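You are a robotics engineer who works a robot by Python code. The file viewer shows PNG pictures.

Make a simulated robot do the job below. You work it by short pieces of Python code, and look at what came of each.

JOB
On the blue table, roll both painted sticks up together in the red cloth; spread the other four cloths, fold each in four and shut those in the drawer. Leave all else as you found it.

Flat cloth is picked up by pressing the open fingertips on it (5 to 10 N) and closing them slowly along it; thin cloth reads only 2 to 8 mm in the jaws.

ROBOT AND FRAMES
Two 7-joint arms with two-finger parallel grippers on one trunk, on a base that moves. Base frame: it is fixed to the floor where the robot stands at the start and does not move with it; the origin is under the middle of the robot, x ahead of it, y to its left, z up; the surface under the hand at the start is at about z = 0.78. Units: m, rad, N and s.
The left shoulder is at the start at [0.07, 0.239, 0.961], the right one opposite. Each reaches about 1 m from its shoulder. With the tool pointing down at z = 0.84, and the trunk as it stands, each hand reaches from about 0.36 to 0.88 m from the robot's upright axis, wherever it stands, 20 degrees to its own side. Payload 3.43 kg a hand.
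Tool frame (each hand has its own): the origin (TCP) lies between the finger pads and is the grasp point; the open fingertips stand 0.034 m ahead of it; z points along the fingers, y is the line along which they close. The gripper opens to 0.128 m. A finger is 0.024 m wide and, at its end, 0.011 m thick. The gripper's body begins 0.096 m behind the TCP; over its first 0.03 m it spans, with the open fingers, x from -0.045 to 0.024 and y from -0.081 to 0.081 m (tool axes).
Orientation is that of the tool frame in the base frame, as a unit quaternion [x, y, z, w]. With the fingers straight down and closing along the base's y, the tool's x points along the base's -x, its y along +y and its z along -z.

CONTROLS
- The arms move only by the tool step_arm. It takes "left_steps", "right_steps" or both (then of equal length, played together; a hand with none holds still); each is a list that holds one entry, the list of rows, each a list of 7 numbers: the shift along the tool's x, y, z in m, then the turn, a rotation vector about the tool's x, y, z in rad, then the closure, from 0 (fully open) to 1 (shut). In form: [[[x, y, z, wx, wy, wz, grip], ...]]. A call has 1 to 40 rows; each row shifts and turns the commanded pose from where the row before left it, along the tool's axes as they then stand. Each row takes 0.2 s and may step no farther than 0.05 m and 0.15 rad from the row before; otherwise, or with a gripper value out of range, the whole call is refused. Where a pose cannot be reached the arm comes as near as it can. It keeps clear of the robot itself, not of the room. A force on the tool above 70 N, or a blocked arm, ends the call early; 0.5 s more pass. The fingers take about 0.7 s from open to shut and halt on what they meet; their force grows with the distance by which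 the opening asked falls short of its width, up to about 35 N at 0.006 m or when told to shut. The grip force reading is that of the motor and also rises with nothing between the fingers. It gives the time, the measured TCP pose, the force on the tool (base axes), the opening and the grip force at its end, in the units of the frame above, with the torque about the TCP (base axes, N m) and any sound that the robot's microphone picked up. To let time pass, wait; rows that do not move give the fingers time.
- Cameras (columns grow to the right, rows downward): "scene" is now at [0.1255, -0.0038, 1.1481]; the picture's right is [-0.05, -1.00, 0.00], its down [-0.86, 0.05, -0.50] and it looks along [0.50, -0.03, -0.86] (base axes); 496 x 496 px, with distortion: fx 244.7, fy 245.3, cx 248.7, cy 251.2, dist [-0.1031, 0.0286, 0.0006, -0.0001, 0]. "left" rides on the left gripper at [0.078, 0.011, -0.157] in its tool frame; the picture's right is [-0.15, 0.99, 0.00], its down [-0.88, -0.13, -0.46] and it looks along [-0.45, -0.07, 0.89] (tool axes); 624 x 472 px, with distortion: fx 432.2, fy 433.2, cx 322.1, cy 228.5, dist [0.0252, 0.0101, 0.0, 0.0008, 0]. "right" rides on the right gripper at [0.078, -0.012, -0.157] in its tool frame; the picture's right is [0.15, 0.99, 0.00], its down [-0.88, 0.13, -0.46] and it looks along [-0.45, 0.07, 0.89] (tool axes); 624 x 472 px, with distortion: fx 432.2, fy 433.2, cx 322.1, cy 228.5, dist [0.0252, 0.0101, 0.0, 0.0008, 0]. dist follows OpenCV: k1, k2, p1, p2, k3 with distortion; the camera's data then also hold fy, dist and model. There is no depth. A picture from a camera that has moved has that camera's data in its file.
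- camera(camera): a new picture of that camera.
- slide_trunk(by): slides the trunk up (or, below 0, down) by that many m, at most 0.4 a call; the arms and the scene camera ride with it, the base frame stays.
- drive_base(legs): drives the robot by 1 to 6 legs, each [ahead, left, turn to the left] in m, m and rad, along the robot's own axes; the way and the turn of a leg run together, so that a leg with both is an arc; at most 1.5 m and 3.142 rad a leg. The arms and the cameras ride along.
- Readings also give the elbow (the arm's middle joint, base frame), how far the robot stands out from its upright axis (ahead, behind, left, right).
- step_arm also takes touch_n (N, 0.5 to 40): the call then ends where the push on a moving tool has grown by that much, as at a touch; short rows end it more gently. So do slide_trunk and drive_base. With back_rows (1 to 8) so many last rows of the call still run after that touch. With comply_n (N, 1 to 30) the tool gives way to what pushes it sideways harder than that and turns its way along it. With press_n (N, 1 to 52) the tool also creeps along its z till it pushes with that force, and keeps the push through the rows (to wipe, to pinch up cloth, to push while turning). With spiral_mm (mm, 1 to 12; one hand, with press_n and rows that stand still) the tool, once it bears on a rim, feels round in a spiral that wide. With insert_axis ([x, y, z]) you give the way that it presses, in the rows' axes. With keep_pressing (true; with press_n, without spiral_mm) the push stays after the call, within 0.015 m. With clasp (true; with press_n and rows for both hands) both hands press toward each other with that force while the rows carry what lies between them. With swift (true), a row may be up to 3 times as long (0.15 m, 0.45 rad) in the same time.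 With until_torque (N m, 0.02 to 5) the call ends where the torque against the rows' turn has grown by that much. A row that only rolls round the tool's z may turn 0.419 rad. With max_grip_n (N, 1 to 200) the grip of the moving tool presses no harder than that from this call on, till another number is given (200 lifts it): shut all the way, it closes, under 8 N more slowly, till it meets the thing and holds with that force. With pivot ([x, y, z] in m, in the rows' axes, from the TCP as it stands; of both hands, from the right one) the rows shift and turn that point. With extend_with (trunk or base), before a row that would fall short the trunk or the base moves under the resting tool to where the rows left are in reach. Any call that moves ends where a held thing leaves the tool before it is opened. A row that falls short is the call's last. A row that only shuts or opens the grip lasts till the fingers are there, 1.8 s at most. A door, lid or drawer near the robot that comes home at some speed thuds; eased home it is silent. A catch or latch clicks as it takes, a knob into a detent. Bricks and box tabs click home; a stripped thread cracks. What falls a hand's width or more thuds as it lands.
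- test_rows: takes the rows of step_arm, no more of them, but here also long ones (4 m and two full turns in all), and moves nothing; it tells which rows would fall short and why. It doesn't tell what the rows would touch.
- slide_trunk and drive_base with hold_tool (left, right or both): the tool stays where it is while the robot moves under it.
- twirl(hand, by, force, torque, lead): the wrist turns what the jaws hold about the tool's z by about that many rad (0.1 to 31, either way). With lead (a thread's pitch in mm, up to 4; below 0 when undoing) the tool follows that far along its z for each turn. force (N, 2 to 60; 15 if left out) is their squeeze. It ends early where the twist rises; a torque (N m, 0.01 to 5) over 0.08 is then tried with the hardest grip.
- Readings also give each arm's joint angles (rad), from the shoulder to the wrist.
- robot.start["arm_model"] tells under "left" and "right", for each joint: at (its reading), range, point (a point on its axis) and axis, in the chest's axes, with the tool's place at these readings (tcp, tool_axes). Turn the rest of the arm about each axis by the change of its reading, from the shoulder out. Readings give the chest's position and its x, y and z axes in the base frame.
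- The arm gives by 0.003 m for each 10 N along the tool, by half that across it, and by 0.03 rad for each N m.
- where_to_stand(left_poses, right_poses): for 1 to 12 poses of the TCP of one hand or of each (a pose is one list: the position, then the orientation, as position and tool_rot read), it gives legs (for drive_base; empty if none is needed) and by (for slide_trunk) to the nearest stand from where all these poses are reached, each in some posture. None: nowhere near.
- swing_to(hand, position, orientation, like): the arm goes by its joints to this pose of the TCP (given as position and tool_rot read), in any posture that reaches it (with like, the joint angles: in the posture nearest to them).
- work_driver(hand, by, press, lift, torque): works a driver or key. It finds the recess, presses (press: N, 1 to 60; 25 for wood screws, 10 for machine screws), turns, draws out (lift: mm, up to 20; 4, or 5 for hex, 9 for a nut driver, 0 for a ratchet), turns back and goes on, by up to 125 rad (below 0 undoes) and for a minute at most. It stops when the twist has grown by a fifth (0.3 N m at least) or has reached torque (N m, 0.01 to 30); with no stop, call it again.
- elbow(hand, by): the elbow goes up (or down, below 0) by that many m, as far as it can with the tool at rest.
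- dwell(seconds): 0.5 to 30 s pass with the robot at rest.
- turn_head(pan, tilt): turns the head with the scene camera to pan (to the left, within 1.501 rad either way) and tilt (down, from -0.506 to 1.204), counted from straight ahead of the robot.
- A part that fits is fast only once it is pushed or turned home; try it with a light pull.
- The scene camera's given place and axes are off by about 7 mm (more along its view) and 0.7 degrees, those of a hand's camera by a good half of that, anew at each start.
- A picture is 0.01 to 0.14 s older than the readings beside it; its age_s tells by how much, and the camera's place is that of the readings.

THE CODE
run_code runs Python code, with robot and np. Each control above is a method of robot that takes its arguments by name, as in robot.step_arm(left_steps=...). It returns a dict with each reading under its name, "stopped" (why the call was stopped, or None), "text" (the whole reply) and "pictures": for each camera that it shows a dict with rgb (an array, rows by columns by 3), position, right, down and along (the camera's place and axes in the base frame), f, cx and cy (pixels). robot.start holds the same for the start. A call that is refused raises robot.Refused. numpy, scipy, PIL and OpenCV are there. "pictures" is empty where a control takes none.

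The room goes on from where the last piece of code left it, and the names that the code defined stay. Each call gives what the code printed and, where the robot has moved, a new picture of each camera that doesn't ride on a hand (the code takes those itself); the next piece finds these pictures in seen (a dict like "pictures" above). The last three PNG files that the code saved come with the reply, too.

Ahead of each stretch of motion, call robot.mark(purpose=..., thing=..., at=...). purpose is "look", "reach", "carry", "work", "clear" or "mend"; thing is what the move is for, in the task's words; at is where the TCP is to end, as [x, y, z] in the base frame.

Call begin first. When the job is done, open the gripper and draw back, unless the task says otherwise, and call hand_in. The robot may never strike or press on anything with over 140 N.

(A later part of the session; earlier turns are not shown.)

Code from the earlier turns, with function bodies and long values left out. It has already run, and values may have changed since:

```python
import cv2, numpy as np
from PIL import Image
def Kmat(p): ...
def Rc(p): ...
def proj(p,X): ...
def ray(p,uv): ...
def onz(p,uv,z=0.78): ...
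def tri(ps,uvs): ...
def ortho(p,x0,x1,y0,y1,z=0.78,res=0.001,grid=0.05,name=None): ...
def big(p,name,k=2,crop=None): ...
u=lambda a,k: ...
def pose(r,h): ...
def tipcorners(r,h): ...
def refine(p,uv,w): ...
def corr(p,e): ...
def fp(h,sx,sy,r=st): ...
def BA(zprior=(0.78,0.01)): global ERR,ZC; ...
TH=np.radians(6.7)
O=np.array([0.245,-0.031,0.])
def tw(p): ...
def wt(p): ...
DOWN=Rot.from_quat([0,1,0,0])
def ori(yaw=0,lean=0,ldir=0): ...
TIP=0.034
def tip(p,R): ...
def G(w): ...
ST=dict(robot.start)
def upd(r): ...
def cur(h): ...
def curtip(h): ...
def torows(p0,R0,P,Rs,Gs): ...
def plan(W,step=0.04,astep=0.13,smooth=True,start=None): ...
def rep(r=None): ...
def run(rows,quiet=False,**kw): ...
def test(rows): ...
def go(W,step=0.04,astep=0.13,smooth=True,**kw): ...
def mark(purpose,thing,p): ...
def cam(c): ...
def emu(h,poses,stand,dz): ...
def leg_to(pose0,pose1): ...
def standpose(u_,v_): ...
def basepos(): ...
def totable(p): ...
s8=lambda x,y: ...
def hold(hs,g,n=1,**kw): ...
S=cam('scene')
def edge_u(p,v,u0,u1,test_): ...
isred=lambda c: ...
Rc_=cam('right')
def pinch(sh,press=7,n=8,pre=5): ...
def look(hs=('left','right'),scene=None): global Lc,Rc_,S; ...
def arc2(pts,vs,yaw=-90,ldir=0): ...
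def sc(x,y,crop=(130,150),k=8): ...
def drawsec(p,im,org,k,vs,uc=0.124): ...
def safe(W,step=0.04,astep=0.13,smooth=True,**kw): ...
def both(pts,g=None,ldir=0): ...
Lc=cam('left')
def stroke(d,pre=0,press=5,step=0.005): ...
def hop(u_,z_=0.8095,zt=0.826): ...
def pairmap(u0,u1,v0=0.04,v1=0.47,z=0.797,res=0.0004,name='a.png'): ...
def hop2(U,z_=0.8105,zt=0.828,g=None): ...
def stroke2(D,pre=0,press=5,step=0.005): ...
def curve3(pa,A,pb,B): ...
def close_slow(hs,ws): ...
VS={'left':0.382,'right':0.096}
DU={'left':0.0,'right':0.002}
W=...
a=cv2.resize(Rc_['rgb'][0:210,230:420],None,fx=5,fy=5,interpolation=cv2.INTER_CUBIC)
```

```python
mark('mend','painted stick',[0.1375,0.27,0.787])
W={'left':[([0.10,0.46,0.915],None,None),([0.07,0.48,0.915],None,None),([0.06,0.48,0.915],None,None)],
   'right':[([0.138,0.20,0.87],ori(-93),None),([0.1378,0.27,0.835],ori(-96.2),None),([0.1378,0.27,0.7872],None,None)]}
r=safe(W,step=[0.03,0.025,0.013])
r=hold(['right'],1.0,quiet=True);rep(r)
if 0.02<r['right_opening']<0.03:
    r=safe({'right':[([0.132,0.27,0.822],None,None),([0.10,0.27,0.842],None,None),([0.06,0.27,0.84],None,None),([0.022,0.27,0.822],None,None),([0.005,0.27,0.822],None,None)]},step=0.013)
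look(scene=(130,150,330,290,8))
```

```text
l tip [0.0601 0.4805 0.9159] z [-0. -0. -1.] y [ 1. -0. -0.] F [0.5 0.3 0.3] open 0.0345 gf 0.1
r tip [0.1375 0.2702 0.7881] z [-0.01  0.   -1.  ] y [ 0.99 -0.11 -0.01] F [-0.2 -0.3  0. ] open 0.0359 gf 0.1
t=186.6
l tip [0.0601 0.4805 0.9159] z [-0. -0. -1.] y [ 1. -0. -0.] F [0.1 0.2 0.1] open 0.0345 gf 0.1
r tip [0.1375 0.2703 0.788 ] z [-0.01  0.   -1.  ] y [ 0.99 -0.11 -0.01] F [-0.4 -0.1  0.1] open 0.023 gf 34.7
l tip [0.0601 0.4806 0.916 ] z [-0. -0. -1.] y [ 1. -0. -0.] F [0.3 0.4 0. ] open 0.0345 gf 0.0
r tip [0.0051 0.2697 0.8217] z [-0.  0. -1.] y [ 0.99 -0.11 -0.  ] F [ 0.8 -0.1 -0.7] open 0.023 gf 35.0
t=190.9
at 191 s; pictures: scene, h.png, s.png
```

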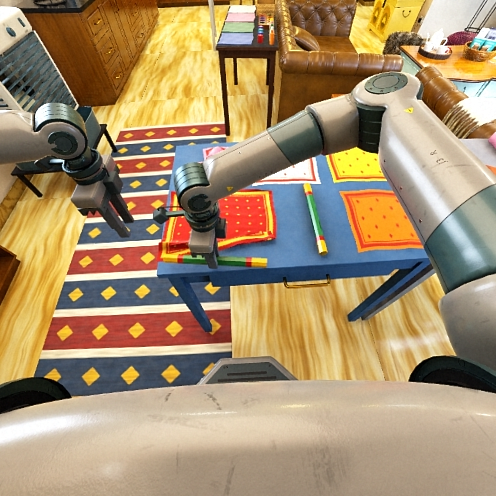

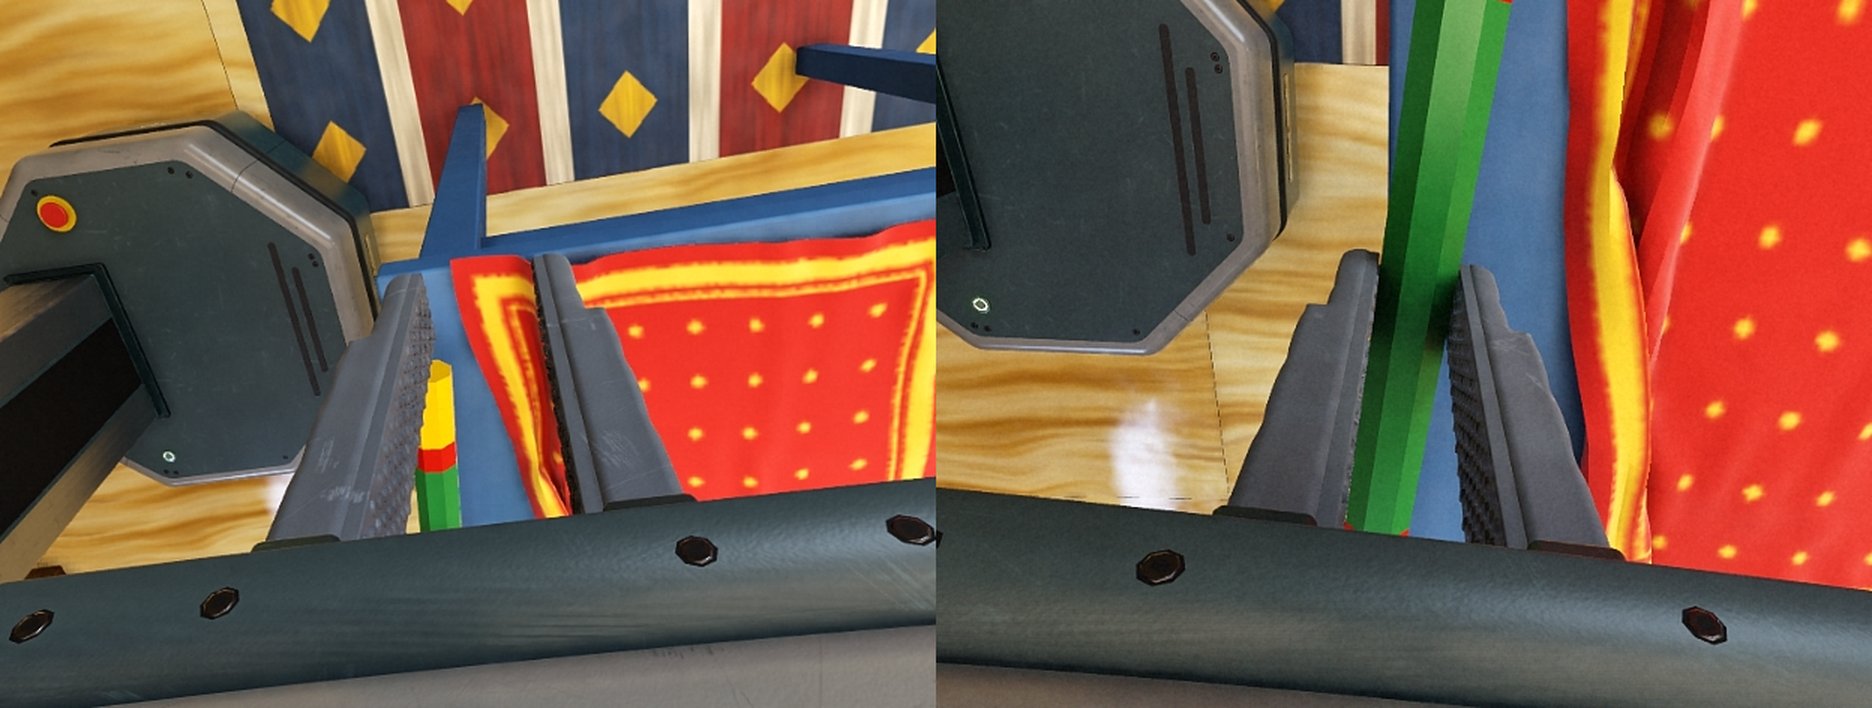

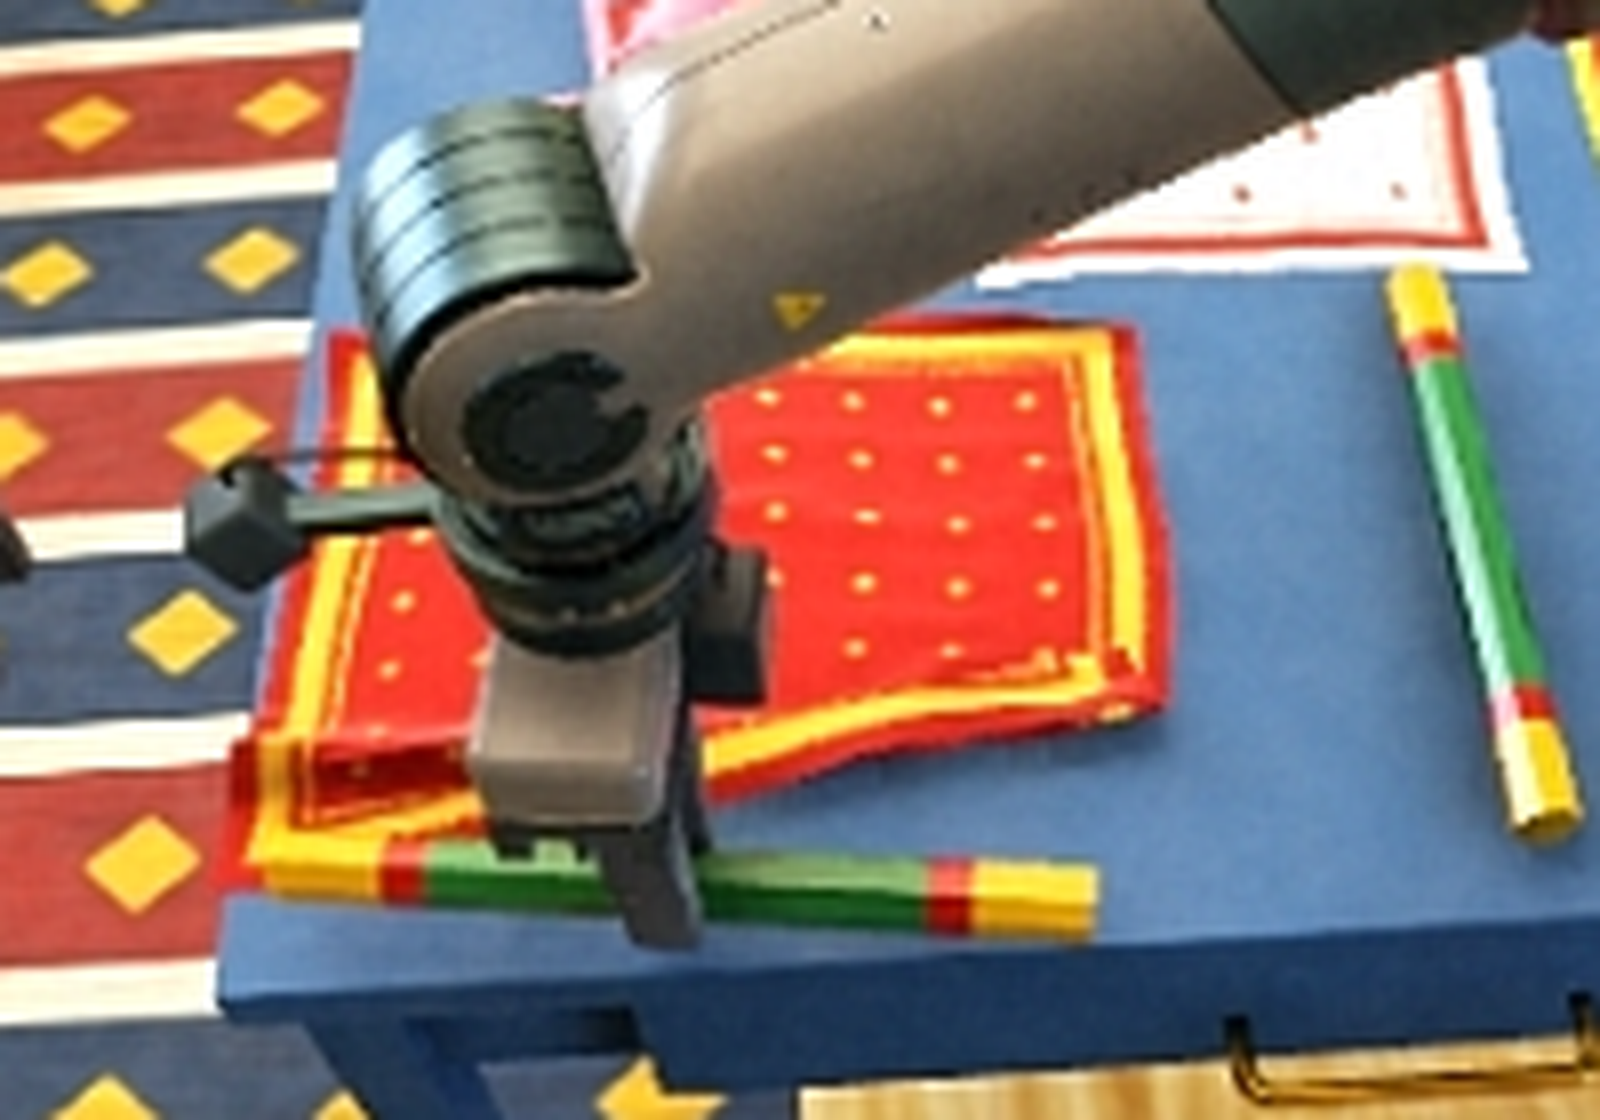

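```python
print('A',onz(S,[sc(1545,825),sc(1415,278)],0.793))
mark('mend','painted stick',[0.172,-0.001,0.788])
r=safe({'right':[([0.015,0.25,0.855],None,None),([0.168,0.005,0.845],ori(0),None),([0.172,-0.001,0.81],None,None),([0.172,-0.001,0.7872],None,None)]},step=[0.02,0.035,0.02,0.009])
look(scene=(130,150,330,290,8))
```

```text
A [[ 0.03060012 -0.04303828  0.793     ]
 [ 0.31110838 -0.04598776  0.793     ]]
l tip [0.06   0.4805 0.9159] z [-0. -0. -1.] y [ 1. -0. -0.] F [0.  0.  0.4] open 0.0345 gf 0.0
r tip [ 1.718e-01 -4.000e-04  7.870e-01] z [ 0.  0. -1.] y [-0.  1.  0.] F [ 0.3 -0.4  1.8] open 0.023 gf 34.5
t=196.2
at 196 s; pictures: scene, h.png, s.png
```

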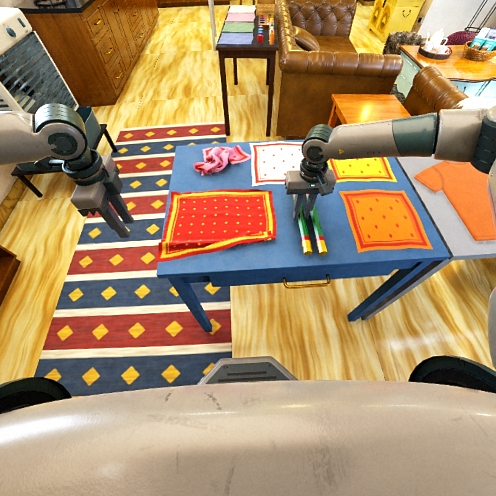

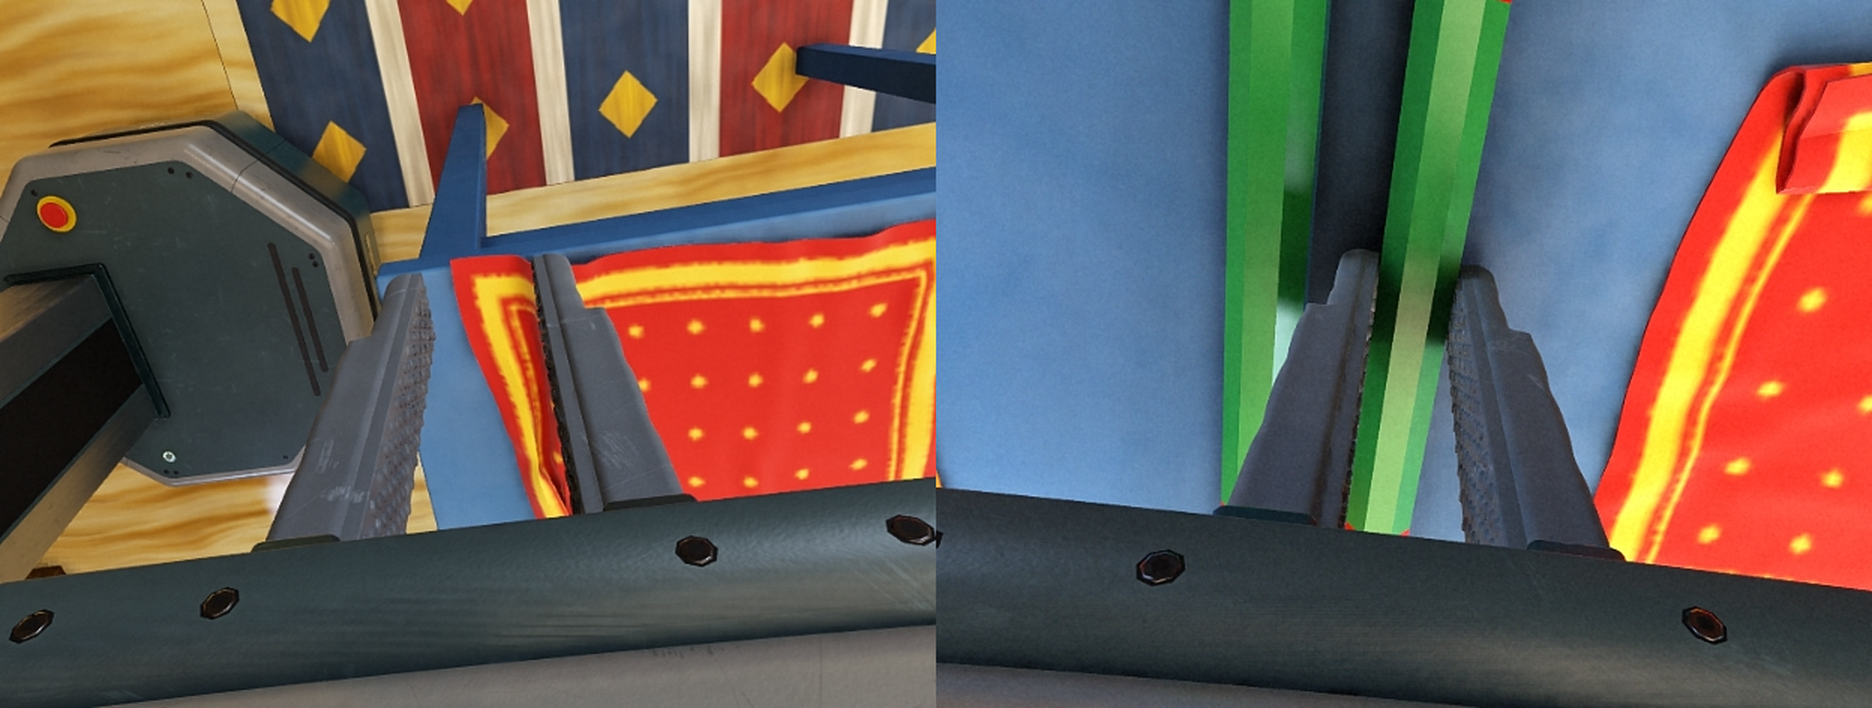

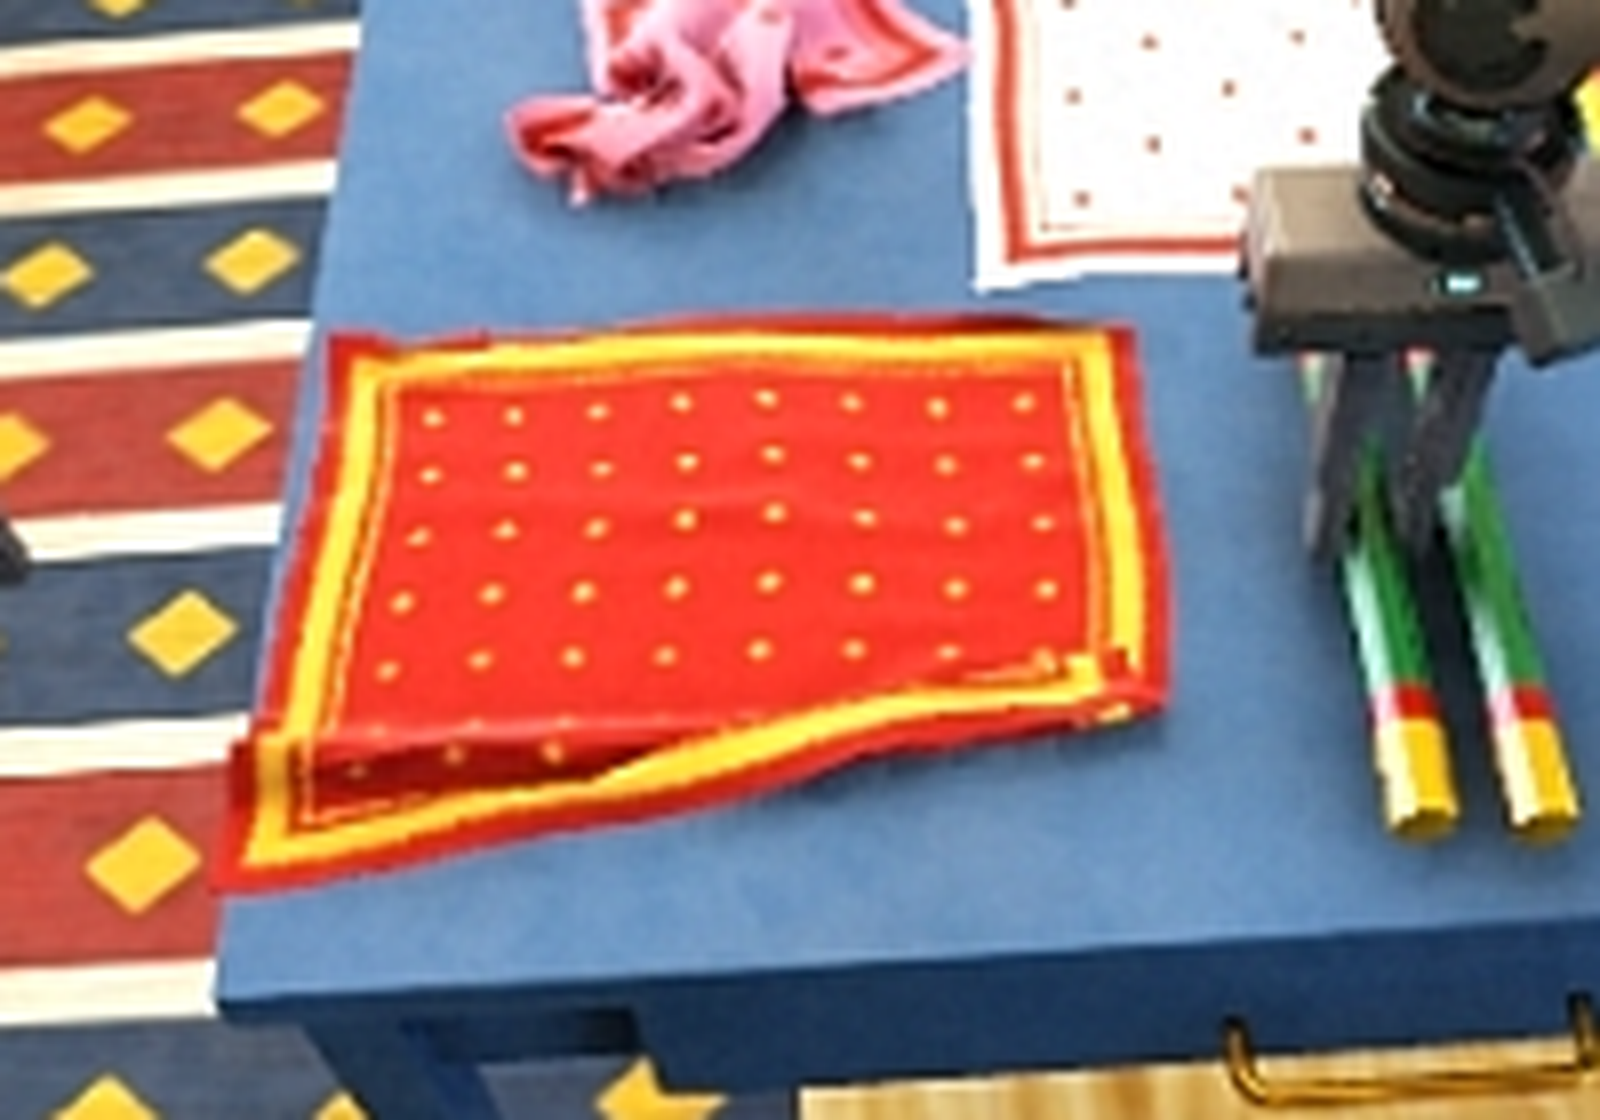

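```python
look(scene=(0,0,496,496,2))
rep()
```

```text
l tip [0.06   0.4805 0.9159] z [-0. -0. -1.] y [ 1. -0. -0.] F [0.  0.  0.4] open 0.0345 gf 0.0
r tip [ 1.718e-01 -4.000e-04  7.870e-01] z [ 0.  0. -1.] y [-0.  1.  0.] F [ 0.3 -0.4  1.8] open 0.023 gf 34.5
at 196 s; pictures: h.png, s.png
```

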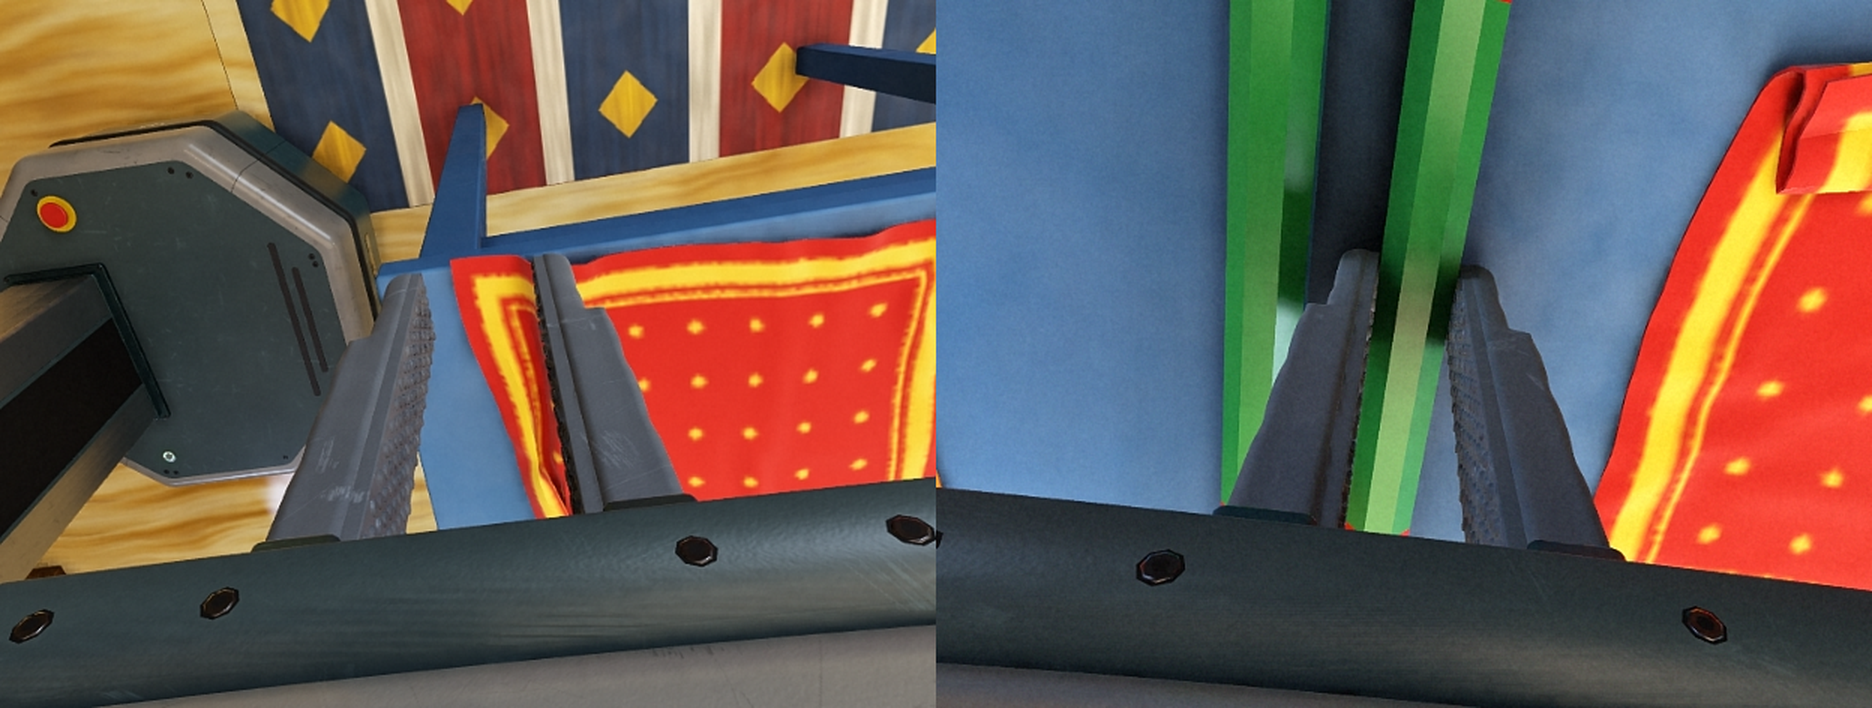

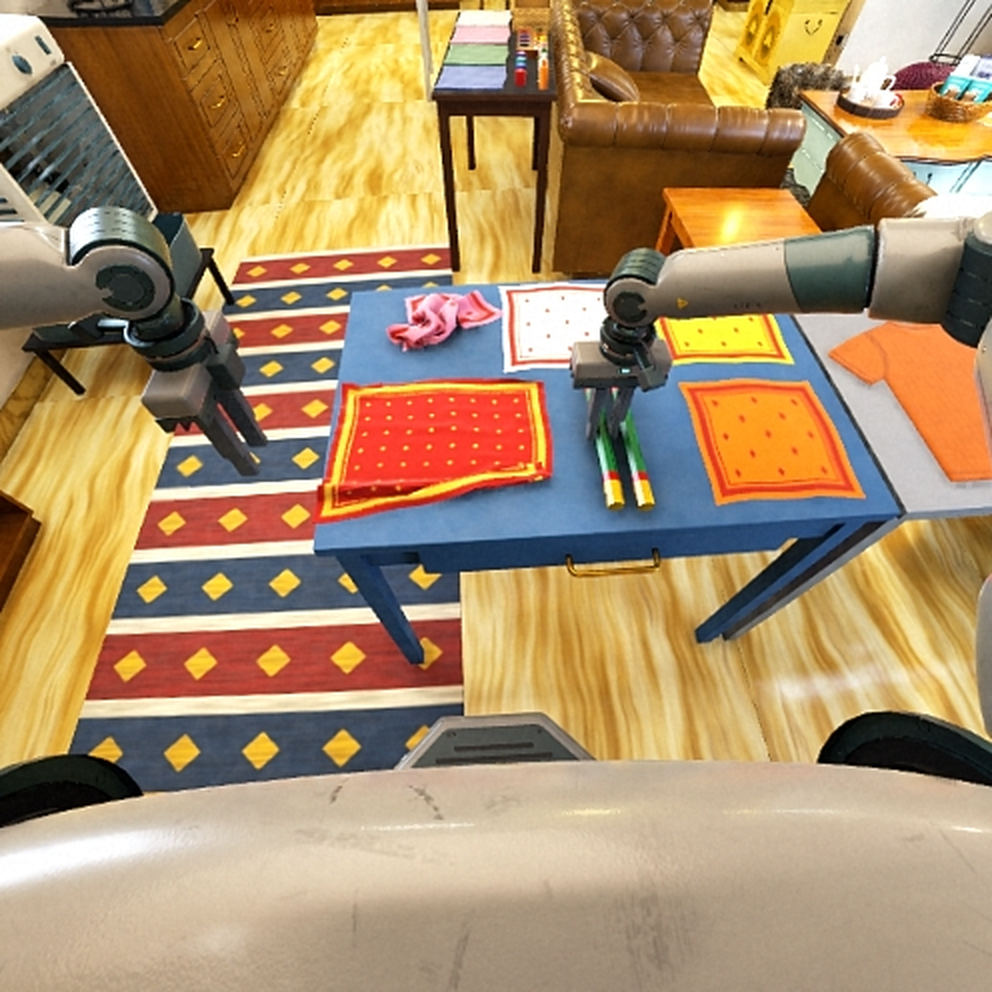

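```python
a=ortho(S,-0.02,0.36,-0.1,0.5,z=0.783,res=0.0005,grid=0.02,name='a.png')
b=ortho(Rc_,0.0,0.26,-0.08,0.2,z=0.785,res=0.0003,grid=0.02,name='b.png')
big(S,'s.png',8,(150,180,290,270))
print(S['position'],Rc_['position'],Lc['position'])
```

```text
[-0.31850986  0.18866914  1.4039805 ] [ 0.09451384 -0.01054429  0.97406927] [0.0738468  0.5631943  1.11001571]
at 196 s; pictures: a.png, b.png, s.png
```

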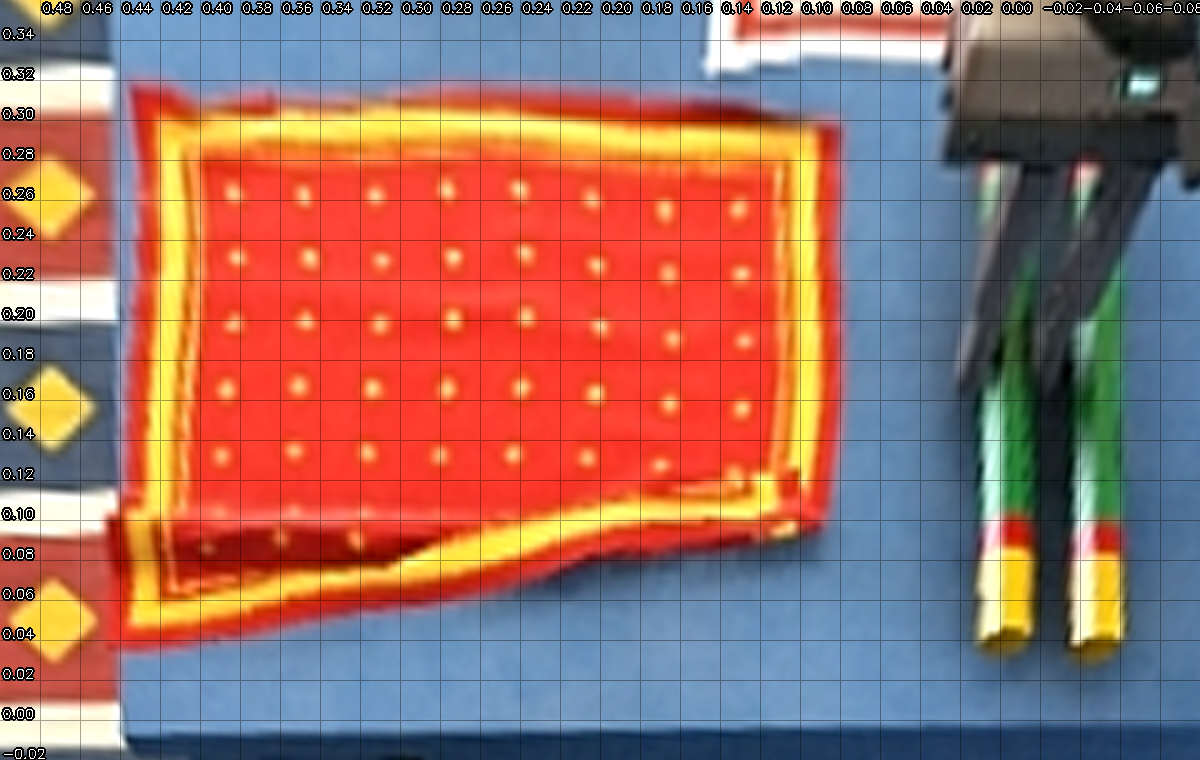

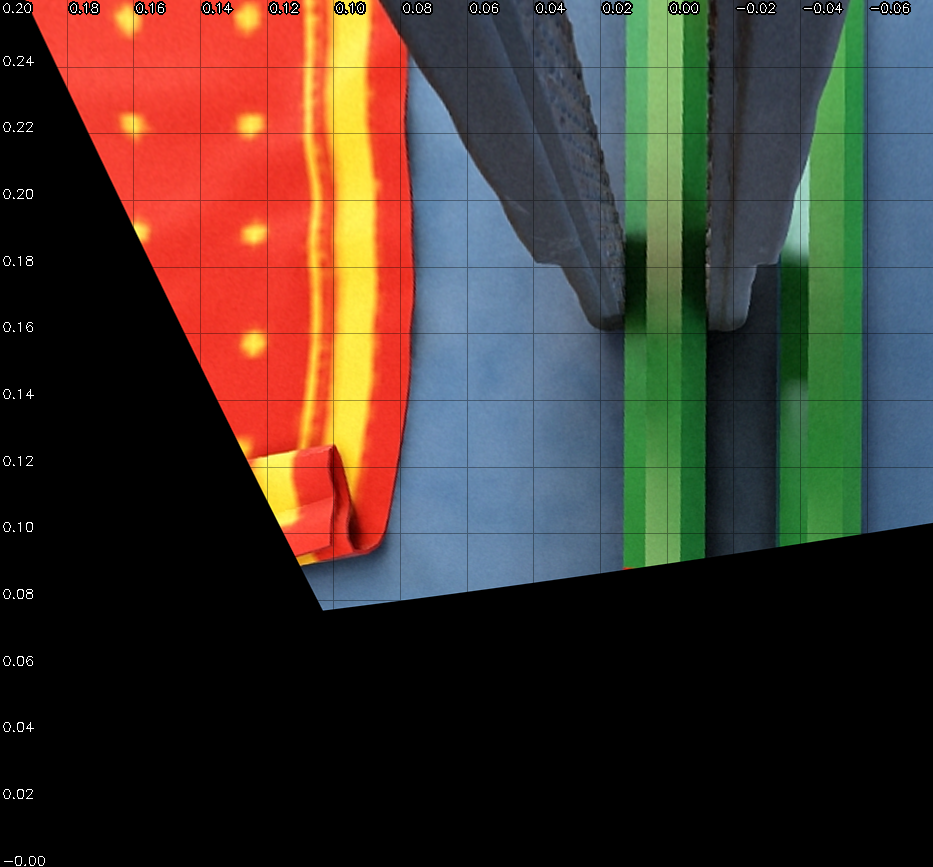

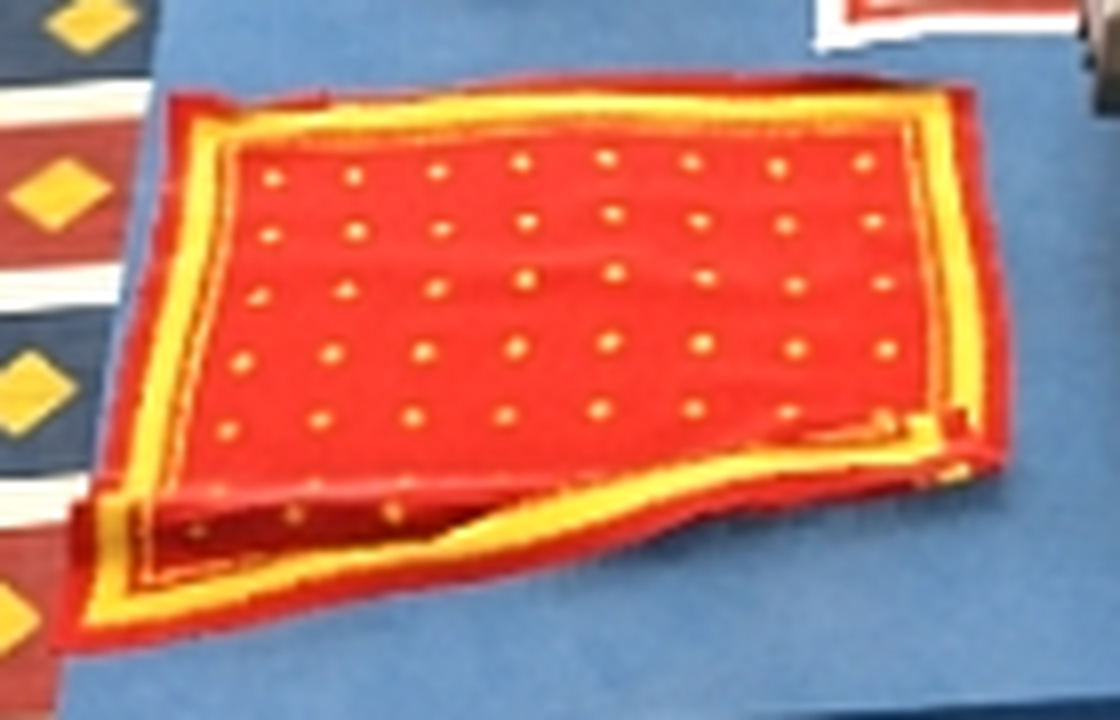

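```python
print(basepos(), ST.keys())
print(TH, O, DOWN.as_quat(), TIP)
```

```text
[-0.44   0.205  0.061] dict_keys(['stopped', 'text', 'clock', 'left_position', 'left_tool_rot', 'left_contact_force', 'left_moment', 'left_opening', 'left_finger_force', 'left_joint angles', 'left_elbow', 'right_position', 'right_tool_rot', 'right_contact_force', 'right_moment', 'right_opening', 'right_finger_force', 'right_joint angles', 'right_elbow', 'trunk travel left (down, up)', 'robot x, y, heading', 'stands out', 'chest position', 'chest axes', 'head pan, tilt', 'pictures', 'arm_model', "right joints allow a turn about the tool's z of", 'left_mean force', 'right_mean force', "left joints allow a turn about the tool's z of", 'right hand out of reach, approached as far as the arm can'])
0.11693705988362008 [ 0.245 -0.031  0.   ] [0. 1. 0. 0.] 0.034
at 196 s; pictures: none, as the robot has not moved
```

```python
def emu2(W,stand,dz=0):
    b=basepos();sh=np.array([stand[0]-b[0],stand[1]-b[1],dz]);rows={}
    for h,ps in W.items():
        p0,R0=cur(h);P=[tip(w[0],w[1])-sh for w in ps]
        rows[h+'_steps']=[torows(p0,R0,P,[w[1] for w in ps],[0.8]*len(P))]
    t=robot.test_rows(**rows)['text']
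    return t
c=0.206
VS={'left':0.381,'right':0.131}
flap=[(0.30,0.83,0),(0.298,0.784,0),(c+0.066,0.80,4),(c+0.052,0.82,14),(c+0.026,0.831,29),(c,0.8225,42),(c-0.03,0.811,10),(0.11,0.795,0),(0.03,0.784,0)]
tail=[(c-0.158,0.812,2),(c-0.127,0.868,7),(c-0.077,0.903,13),(c-0.027,0.914,18),(c+0.02,0.905,23),(c+0.06,0.873,28),(c+0.078,0.835,32),(c+0.079,0.802,35),(c+0.11,0.787,0)]
W={h:[([u_,VS[h],z_],ori(-90,l_,180)) for u_,z_,l_ in flap]+[([u_,VS[h],z_],ori(-90,l_,0)) for u_,z_,l_ in tail] for h in VS}
for st in [(-0.44,0.205),(-0.38,0.205),(-0.34,0.205),(-0.31,0.205),(-0.34,0.25)]:
    for dz in (0,-0.08):
        print(st,dz,emu2(W,st,dz)[:600]);print()
```

```text
(-0.44, 0.205) 0 left hand would fall short: row 15, 16, 17, 18 (row 15: the arm is stretched; short by 0.006 m and 0.017 rad; another posture of the arm reaches the last pose; with extend_with the robot looks for a place from which the rows are in reach)
right hand would fall short: row 15, 16, 17, 18 (row 15: the arm is stretched; short by 0.02 m and 0.035 rad; another posture of the arm reaches the last pose; with extend_with the robot looks for a place from which the rows are in reach)

(-0.44, 0.205) -0.08 left hand would fall short: row 16, 17, 18 (row 16: joint 6 at its end (1 is at the shoulder); short by 0.045 m and 0.07 rad; another posture of the arm reaches the last pose; with extend_with the robot looks for a place from which the rows are in reach)
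right hand would fall short: row 15, 16, 17, 18 (row 15: joint 6 at its end (1 is at the shoulder); short by 0.016 m and 0.017 rad; another posture of the arm reaches the last pose; with extend_with the robot looks for a place from which the rows are in reach)

(-0.38, 0.205) 0 left hand would fall short: row 17 (row 17: the arm is stretched; short by 0.017 m and 0.035 rad; another posture of the arm reaches the last pose; with extend_with the robot looks for a place from which the rows are in reach)
right hand would fall short: row 16, 17, 18 (row 16: the arm is stretched; short by 0.007 m and 0.017 rad; another posture of the arm reaches the last pose; with extend_with the robot looks for a place from which the rows are in reach)

(-0.38, 0.205) -0.08 right hand would fall short: row 17 (row 17: joint 6 at its end (1 is at the shoulder); short by 0.022 m and 0.035 rad; another posture of the arm reaches the last pose; with extend_with the robot looks for a place from which the rows are in reach)

(-0.34, 0.205) 0 every row is in reach

(-0.34, 0.205) -0.08 every row is in reach

(-0.31, 0.205) 0 every row is in reach

(-0.31, 0.205) -0.08 left hand would fall short: row 6, 9 (row 6: joint 4 at its end (1 is at the shoulder); short by 0.011 m and 0.07 rad; another posture of the arm reaches the last pose; with extend_with the robot looks for a place from which the rows are in reach)

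(-0.34, 0.25) 0 every row is in reach

(-0.34, 0.25) -0.08 every row is in reach
at 196 s; pictures: scene
```

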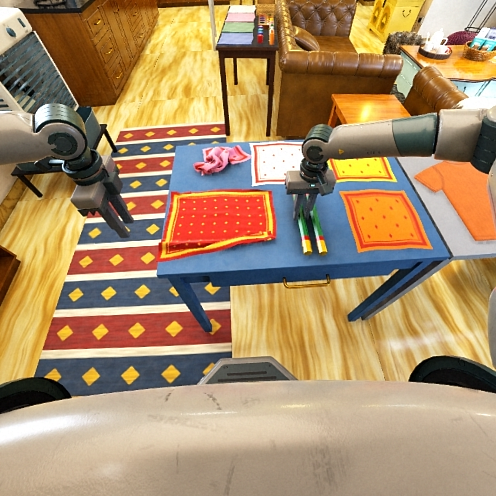

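```python
mark('reach','both painted sticks',[0.171,-0.0225,0.785])
hold(['right'],G(0.031),quiet=True)
R0=ori(0)
r=safe({'right':[([0.1715,-0.0004,0.812],R0,None),([0.171,-0.008,0.822],R0,G(0.065)),([0.171,-0.0225,0.818],R0,G(0.092)),([0.171,-0.0225,0.785],R0,None)]},step=[0.015,0.008,0.008,0.012])
look()
```

```text
l tip [0.06   0.4805 0.9159] z [-0. -0. -1.] y [ 1. -0. -0.] F [0.3 0.4 0.1] open 0.0345 gf 0.0
r tip [ 0.1708 -0.0219  0.7851] z [-0. -0. -1.] y [-0.  1. -0.] F [-0.  -0.3  0.3] open 0.0909 gf 0.1
t=199.3
at 199 s; pictures: scene, h.png
```

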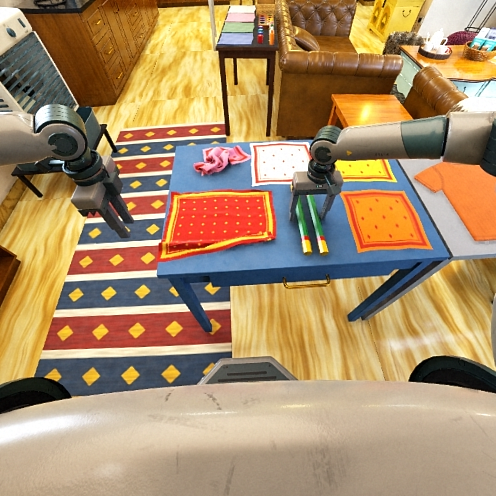

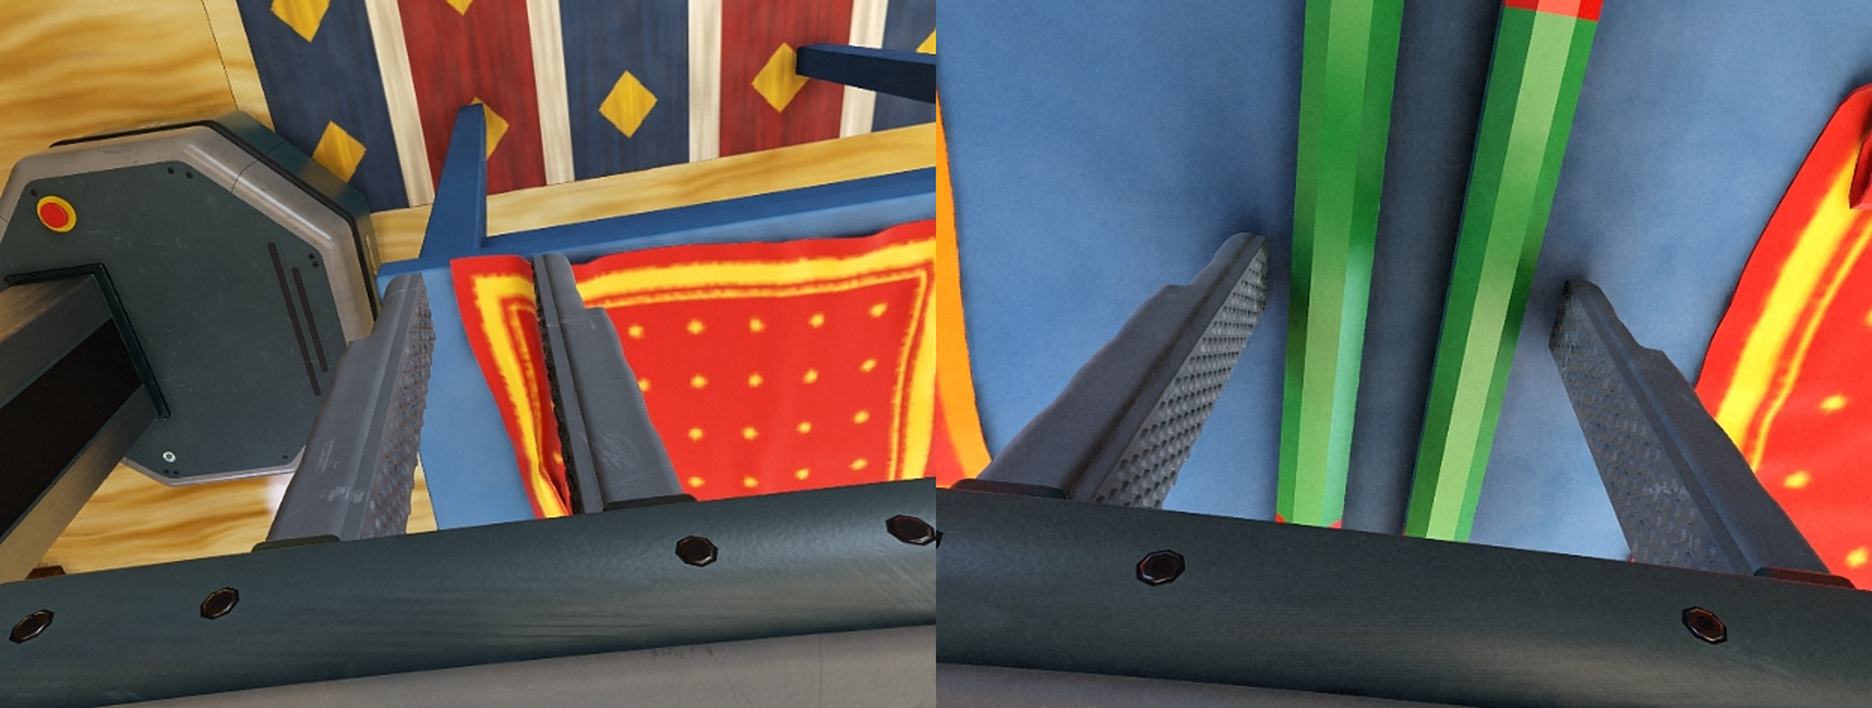

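```python
r=run({'right':[[0,0,0.0001*(-1)**i,0,0,0,G(w)] for i,w in enumerate([0.08,0.07,0.062,0.055,0.049,0.044,0.042,0.042])]},quiet=True);rep(r)
look()
```

```text
l tip [0.0601 0.4805 0.9159] z [-0. -0. -1.] y [ 1. -0. -0.] F [0.2 0.3 0.1] open 0.0345 gf 0.0
r tip [ 0.1709 -0.0219  0.7849] z [-0.  0. -1.] y [-0.  1.  0.] F [ 0.5 -0.8  0.7] open 0.0469 gf 16.8
at 206 s; pictures: scene, h.png
```

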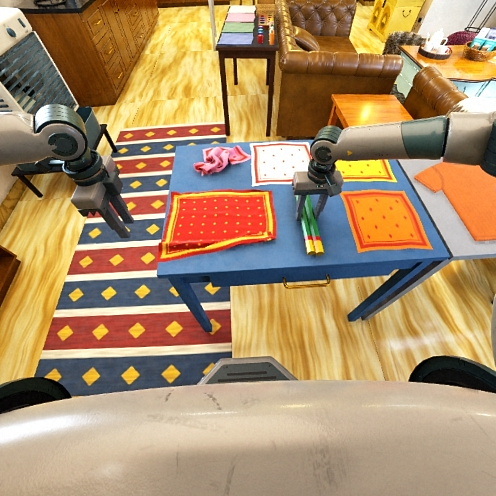

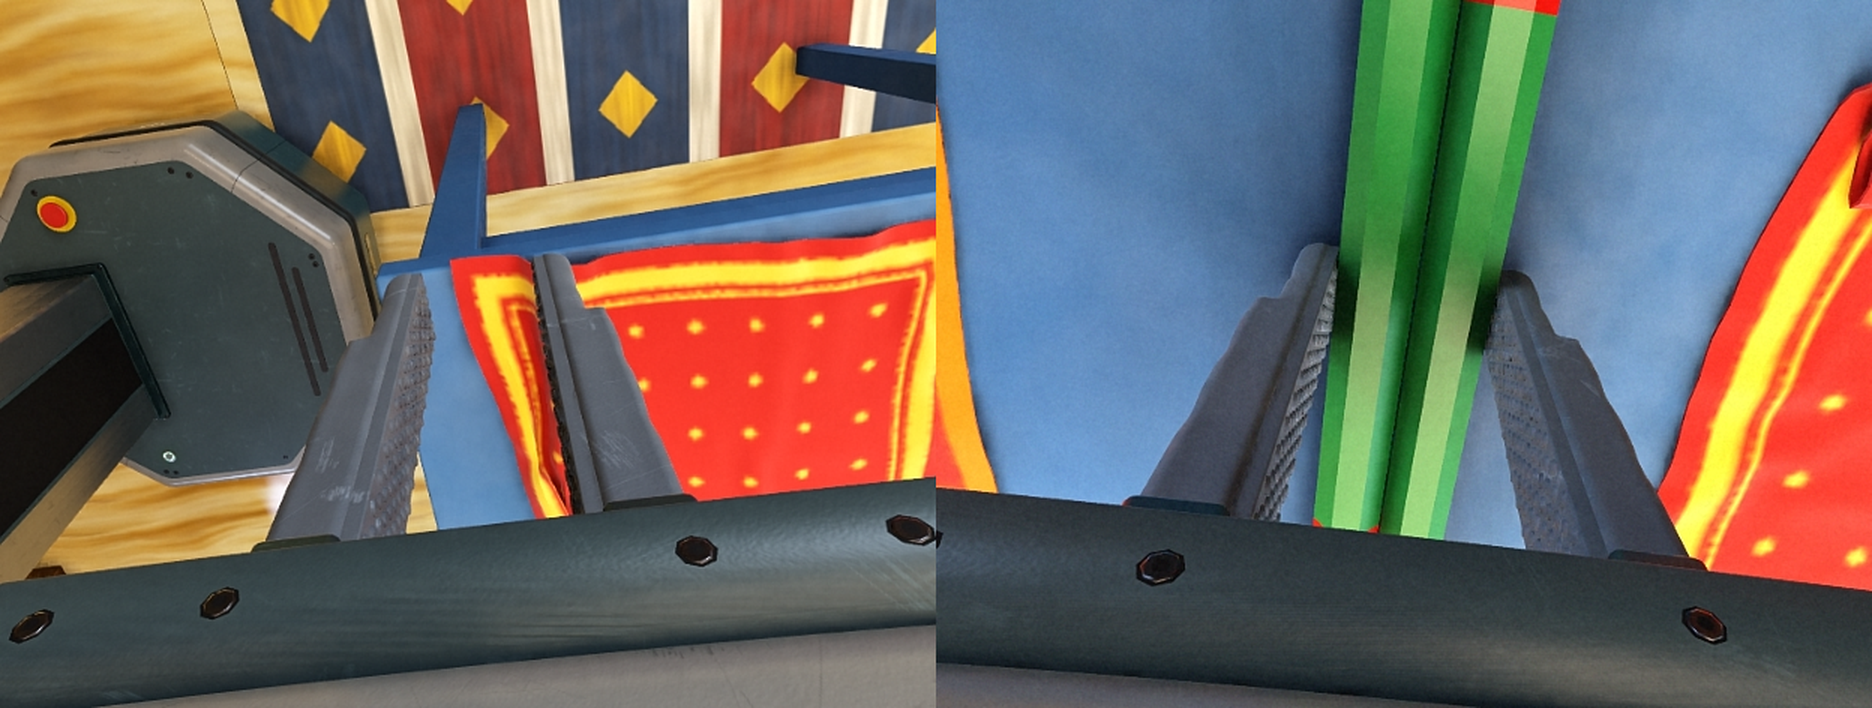

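```python
mark('carry','both painted sticks',[0.206,0.256,0.786])
r=safe({'right':[([0.168,-0.015,0.825],ori(-2),None),([0.15,0.06,0.845],ori(-30),None),([0.106,0.256,0.835],ori(-91.5),None)]},step=[0.02,0.03,0.035])
r=upd(robot.drive_base(legs=[leg_to(np.array(ST['robot x, y, heading']),standpose(-0.34,0.205))]));print(r['stopped'],basepos());rep(r)
look(scene=(120,160,330,310,6))
pairmap(0.0,0.34,v0=0.04,v1=0.47,z=0.782,res=0.0006)
```

```text
l tip [0.0601 0.4805 0.9159] z [-0. -0. -1.] y [ 1. -0. -0.] F [-0.1  0.4 -0.1] open 0.0345 gf 0.1
r tip [0.106  0.2562 0.8339] z [-0. -0. -1.] y [ 1.   -0.02 -0.  ] F [ 0.1 -0.7 -1. ] open 0.0469 gf 16.6
t=210.7
None [-0.344  0.199  0.061]
l tip [0.1605 0.4801 0.9157] z [-0. -0. -1.] y [ 1. -0. -0.] F [-0.1 -0.1  0.1] open 0.0345 gf 0.0
r tip [0.2066 0.2559 0.8344] z [-0. -0. -1.] y [ 1.   -0.02 -0.  ] F [-0.1  0.1 -1.8] open 0.0469 gf 16.9
at 215 s; pictures: scene, h.png, s.png, a.png
```

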